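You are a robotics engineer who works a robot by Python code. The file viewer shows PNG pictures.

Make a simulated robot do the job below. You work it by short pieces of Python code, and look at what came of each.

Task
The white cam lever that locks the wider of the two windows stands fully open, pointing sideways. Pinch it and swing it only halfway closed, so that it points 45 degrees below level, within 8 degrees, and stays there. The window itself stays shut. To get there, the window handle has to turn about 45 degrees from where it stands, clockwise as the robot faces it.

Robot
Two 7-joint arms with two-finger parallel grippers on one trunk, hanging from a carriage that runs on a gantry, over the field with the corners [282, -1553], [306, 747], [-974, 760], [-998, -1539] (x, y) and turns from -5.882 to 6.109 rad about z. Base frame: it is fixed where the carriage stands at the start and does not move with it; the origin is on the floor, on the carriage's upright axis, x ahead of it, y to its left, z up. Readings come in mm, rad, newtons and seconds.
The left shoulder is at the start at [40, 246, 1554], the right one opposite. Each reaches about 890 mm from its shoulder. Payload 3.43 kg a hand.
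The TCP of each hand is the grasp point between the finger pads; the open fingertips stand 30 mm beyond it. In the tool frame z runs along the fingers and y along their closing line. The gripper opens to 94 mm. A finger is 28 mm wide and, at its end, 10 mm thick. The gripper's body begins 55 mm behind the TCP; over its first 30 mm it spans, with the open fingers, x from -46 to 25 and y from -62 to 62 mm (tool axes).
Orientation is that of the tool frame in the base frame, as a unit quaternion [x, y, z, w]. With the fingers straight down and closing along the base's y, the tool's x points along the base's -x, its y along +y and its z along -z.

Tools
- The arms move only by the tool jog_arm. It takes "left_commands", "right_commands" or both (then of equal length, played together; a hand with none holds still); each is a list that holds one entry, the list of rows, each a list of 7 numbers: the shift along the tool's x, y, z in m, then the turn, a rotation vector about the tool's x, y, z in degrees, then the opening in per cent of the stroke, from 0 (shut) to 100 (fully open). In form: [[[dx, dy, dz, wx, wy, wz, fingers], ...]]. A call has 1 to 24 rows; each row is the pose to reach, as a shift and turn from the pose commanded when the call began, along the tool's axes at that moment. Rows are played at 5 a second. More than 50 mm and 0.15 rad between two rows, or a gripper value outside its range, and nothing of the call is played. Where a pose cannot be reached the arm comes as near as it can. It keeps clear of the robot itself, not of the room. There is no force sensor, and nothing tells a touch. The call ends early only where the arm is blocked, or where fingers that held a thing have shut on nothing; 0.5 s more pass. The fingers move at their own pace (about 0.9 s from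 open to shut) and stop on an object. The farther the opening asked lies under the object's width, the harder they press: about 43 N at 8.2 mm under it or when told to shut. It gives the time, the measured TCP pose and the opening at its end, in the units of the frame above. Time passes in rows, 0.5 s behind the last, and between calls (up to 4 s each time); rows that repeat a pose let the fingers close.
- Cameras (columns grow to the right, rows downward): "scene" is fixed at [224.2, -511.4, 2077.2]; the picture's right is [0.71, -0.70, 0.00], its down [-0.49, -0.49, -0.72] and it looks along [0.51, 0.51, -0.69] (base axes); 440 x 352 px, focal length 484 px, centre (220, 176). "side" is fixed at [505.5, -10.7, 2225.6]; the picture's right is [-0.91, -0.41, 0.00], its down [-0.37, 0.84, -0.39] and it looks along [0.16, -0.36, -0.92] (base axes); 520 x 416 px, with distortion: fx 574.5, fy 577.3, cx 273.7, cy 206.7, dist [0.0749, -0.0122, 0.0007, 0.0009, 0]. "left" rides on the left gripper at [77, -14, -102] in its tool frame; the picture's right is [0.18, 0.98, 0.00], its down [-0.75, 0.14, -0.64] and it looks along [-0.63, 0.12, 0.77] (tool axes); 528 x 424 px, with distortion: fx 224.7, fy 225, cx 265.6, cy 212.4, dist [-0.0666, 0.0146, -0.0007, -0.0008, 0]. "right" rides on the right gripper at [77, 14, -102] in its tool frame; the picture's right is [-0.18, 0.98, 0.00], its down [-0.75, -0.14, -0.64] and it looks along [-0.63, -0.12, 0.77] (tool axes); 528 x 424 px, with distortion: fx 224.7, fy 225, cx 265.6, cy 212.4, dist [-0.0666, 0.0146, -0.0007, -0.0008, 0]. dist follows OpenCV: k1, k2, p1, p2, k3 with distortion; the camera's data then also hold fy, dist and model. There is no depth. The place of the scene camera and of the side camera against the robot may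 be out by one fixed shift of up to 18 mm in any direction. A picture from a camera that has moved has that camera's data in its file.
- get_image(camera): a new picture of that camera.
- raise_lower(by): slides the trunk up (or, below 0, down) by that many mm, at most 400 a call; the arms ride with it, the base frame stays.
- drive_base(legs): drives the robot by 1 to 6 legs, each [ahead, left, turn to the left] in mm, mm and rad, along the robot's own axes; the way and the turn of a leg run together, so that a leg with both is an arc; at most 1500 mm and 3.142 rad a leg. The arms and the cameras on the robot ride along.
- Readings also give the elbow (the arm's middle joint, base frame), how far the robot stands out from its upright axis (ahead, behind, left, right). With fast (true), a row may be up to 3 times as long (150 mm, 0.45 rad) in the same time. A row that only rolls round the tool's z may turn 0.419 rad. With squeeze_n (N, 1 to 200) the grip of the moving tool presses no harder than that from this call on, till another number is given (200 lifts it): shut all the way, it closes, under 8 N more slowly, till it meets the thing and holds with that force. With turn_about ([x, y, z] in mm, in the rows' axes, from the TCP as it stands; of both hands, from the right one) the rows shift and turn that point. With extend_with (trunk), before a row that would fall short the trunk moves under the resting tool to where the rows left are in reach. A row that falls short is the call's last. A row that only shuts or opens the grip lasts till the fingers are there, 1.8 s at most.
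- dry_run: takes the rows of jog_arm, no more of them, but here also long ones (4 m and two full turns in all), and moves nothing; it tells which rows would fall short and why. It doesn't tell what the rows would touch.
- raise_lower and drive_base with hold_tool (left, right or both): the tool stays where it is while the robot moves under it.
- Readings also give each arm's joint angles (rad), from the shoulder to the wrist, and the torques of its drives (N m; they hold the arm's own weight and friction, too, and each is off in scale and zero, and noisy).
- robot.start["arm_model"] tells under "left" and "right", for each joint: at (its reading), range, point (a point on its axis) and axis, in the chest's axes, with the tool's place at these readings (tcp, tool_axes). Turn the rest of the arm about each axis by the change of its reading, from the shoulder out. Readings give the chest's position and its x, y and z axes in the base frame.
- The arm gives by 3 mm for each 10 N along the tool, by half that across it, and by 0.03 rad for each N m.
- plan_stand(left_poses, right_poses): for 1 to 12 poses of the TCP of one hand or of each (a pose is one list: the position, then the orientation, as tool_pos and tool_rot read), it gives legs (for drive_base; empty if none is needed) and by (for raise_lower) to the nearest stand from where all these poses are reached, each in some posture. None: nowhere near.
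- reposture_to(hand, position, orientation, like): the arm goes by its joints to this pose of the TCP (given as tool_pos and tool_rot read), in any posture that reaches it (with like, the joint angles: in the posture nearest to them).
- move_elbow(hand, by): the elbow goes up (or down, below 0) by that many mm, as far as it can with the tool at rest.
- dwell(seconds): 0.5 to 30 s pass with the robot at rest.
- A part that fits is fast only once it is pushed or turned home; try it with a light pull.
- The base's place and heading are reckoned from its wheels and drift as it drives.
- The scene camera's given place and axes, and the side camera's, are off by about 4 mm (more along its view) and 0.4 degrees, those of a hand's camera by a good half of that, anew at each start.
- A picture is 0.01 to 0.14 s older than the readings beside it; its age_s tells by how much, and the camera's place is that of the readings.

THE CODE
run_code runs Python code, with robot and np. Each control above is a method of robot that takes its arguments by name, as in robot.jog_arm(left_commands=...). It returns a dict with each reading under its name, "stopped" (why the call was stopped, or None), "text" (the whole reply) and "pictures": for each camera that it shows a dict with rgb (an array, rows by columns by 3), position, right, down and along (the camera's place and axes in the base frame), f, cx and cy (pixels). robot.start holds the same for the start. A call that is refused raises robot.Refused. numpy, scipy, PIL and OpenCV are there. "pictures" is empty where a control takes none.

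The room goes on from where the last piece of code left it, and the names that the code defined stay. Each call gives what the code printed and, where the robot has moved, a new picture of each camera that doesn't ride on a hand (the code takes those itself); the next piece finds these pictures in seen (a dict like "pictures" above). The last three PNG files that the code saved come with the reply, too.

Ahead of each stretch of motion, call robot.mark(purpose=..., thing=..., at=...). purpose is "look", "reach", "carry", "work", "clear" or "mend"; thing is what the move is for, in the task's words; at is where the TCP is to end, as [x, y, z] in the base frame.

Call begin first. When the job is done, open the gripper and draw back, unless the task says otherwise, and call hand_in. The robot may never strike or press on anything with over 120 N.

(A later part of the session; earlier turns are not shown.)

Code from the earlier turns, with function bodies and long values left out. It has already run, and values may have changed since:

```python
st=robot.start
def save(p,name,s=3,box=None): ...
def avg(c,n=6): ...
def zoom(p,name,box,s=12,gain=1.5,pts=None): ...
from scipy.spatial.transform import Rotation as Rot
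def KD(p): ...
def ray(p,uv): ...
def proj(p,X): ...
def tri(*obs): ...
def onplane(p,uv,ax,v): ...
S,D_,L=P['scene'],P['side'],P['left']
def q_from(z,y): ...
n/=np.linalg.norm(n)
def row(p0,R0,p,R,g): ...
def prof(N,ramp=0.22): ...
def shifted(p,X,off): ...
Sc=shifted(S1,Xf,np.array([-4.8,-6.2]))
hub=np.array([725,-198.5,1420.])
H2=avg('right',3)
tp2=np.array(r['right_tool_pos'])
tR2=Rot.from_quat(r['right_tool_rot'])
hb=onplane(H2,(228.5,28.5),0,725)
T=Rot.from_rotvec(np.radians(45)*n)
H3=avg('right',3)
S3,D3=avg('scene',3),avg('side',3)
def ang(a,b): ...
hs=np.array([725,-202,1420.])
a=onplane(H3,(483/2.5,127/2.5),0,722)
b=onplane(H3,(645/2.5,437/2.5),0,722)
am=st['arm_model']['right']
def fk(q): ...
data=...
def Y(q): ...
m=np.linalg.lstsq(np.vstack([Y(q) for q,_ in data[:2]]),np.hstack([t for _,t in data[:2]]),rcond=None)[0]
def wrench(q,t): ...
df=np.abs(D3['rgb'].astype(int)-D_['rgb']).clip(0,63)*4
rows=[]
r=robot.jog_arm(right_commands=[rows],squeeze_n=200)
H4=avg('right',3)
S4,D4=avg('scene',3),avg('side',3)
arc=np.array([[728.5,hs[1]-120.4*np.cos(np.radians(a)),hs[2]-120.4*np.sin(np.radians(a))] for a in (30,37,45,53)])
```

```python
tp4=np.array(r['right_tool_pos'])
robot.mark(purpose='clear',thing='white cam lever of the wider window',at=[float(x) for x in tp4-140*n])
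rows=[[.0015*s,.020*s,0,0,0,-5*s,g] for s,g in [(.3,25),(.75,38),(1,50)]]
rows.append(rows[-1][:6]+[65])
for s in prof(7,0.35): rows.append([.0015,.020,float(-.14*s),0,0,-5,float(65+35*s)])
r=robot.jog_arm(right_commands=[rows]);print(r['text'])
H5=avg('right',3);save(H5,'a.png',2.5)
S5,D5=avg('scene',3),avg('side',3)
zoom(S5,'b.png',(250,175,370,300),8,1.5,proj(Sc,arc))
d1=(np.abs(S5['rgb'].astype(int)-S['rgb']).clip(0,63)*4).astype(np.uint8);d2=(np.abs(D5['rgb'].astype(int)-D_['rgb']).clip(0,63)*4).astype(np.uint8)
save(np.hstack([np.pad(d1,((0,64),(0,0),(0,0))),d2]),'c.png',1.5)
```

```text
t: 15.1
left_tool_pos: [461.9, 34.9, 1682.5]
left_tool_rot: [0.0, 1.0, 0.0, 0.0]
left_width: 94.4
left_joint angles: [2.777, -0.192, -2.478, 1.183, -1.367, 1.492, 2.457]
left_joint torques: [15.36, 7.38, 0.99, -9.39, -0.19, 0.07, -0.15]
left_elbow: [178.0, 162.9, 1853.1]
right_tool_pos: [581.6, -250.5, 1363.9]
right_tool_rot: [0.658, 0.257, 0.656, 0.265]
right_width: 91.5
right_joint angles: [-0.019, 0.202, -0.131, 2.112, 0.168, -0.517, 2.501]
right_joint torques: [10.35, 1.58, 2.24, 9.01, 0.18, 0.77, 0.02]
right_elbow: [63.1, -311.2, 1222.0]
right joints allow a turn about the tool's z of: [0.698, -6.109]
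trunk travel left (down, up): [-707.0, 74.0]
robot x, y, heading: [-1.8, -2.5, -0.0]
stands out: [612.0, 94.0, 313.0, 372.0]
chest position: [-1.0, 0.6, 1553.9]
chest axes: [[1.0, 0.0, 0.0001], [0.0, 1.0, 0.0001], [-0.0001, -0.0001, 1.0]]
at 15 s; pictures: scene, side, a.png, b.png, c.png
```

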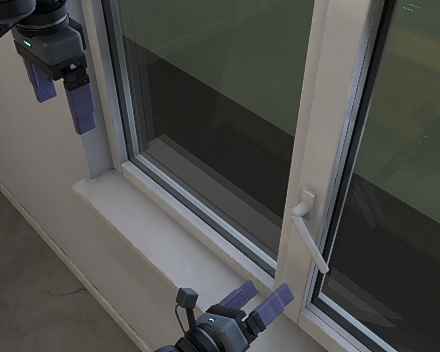

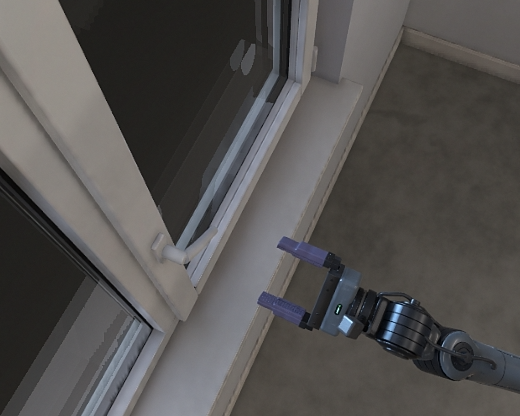

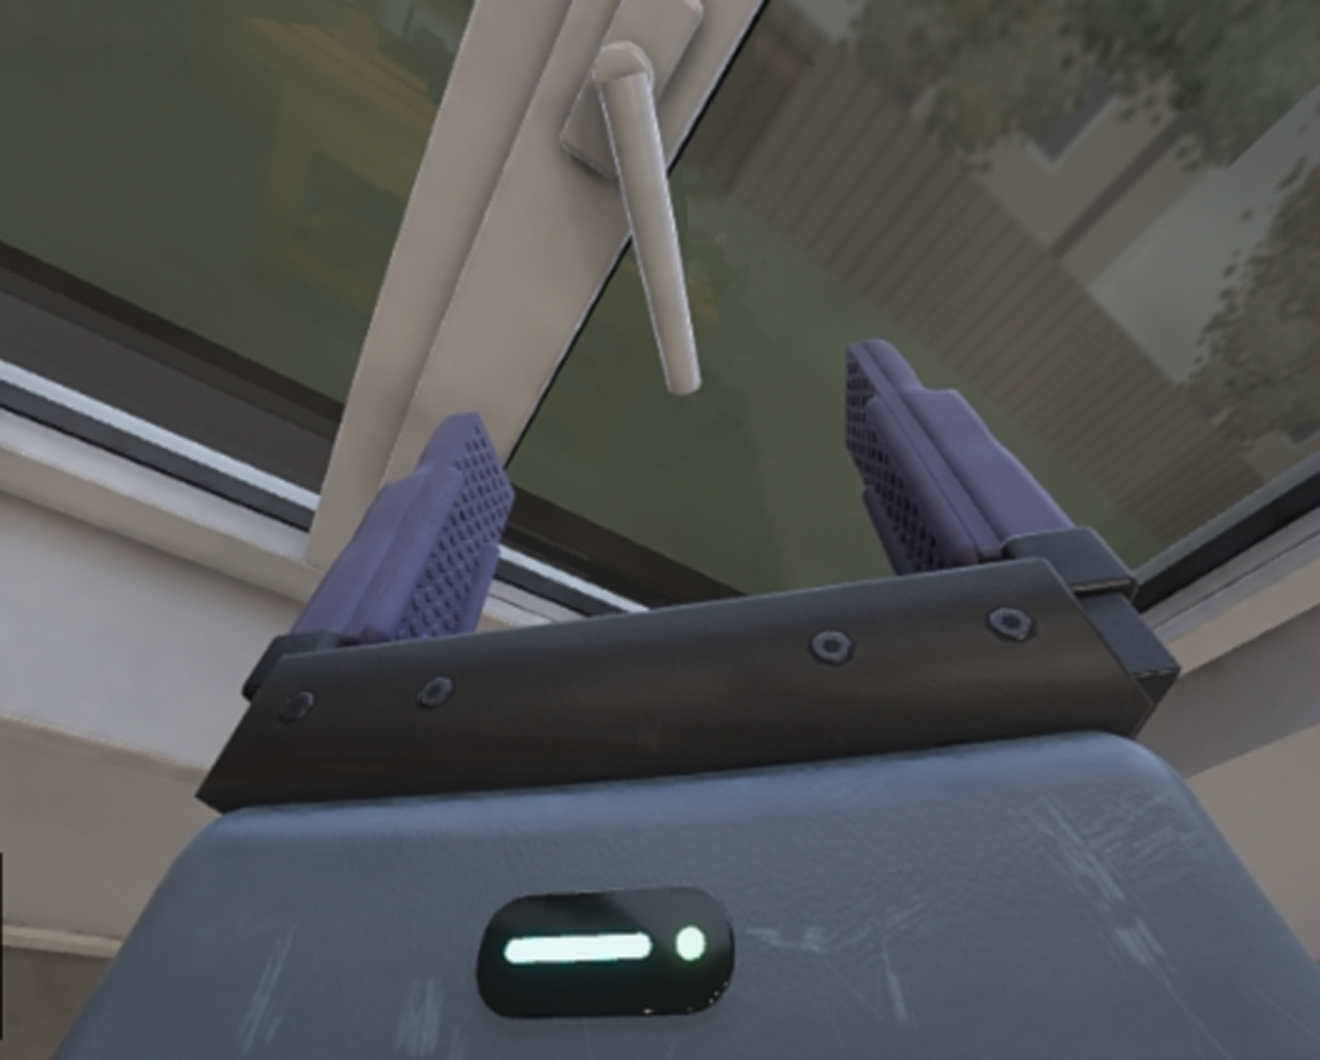

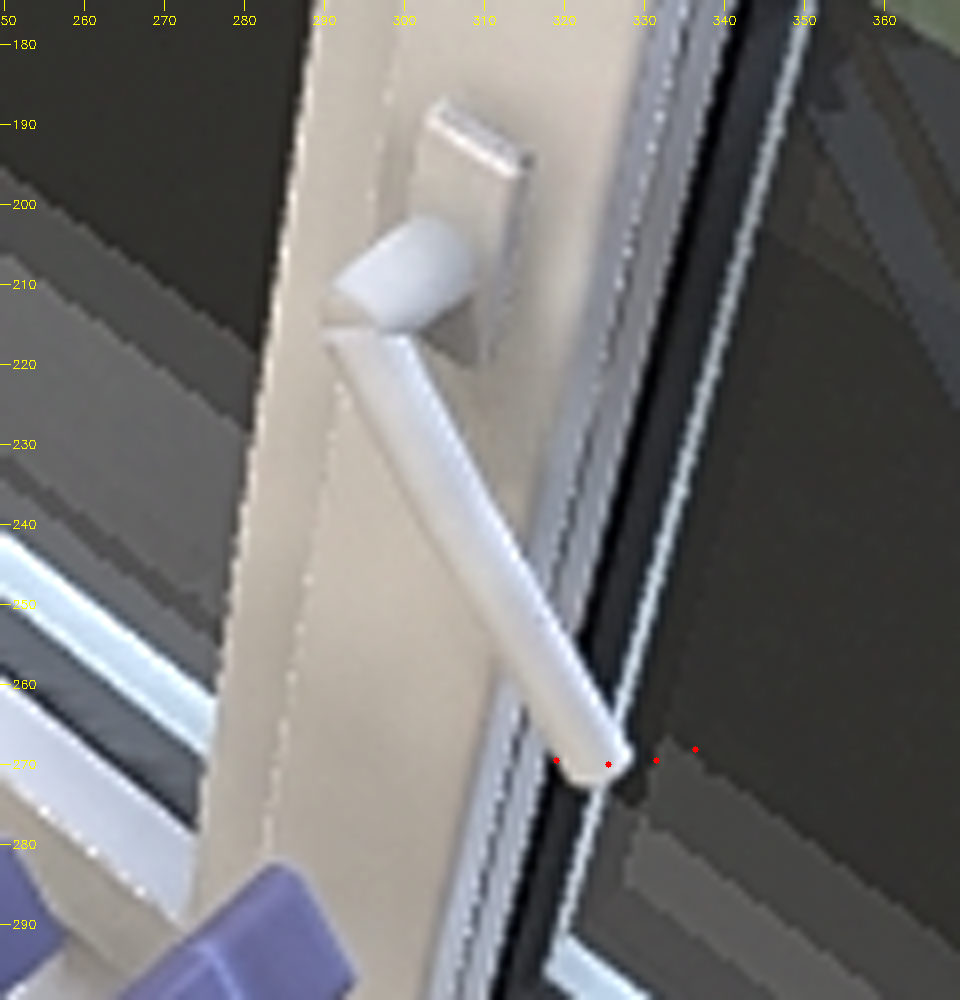

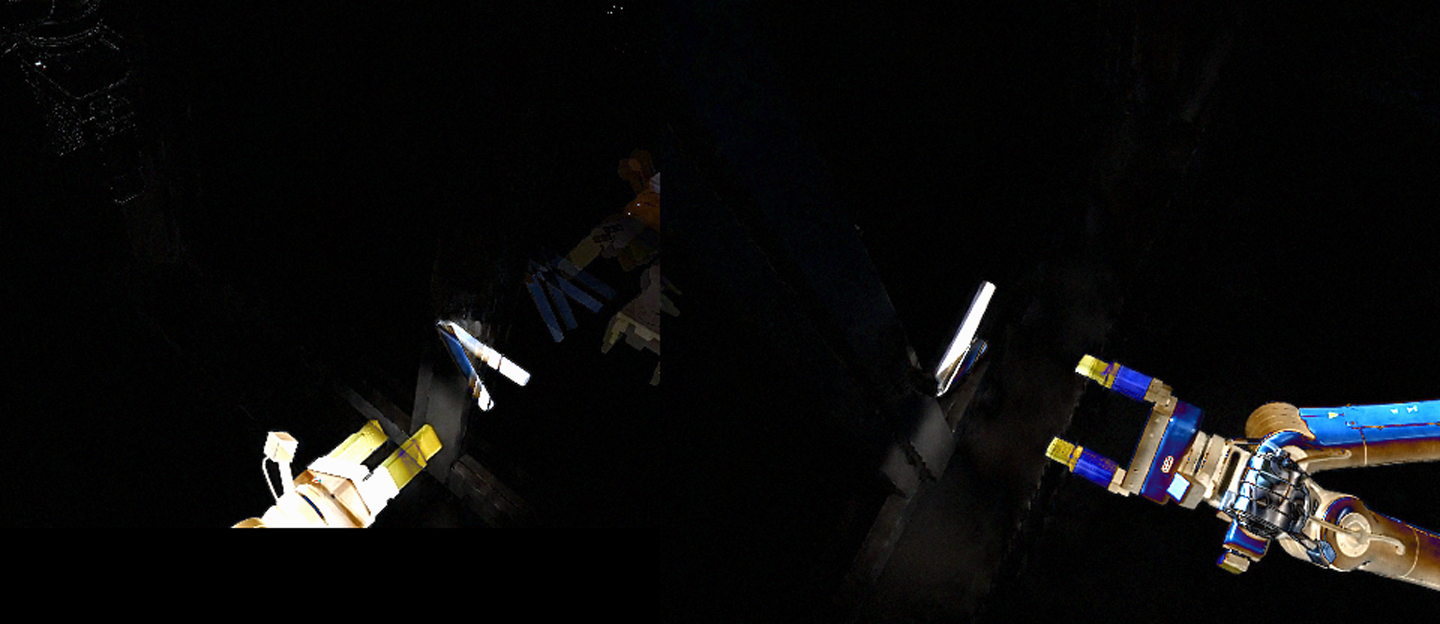

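```python
print('scene',ang(hs,onplane(Sc,(324.4,270),0,728.5)))
print('hand',ang(onplane(H5,(624/2.5,76/2.5),0,725),onplane(H5,(684/2.5,386/2.5),0,728.5)))
```

```text
scene (np.float64(46.46420848064289), np.float64(120.3168287662548))
hand (np.float64(46.13118624990343), np.float64(121.68956008982954))
at 15 s; pictures: none, as the robot has not moved
```

Request:
hand_in()

```text
Handed in.
```

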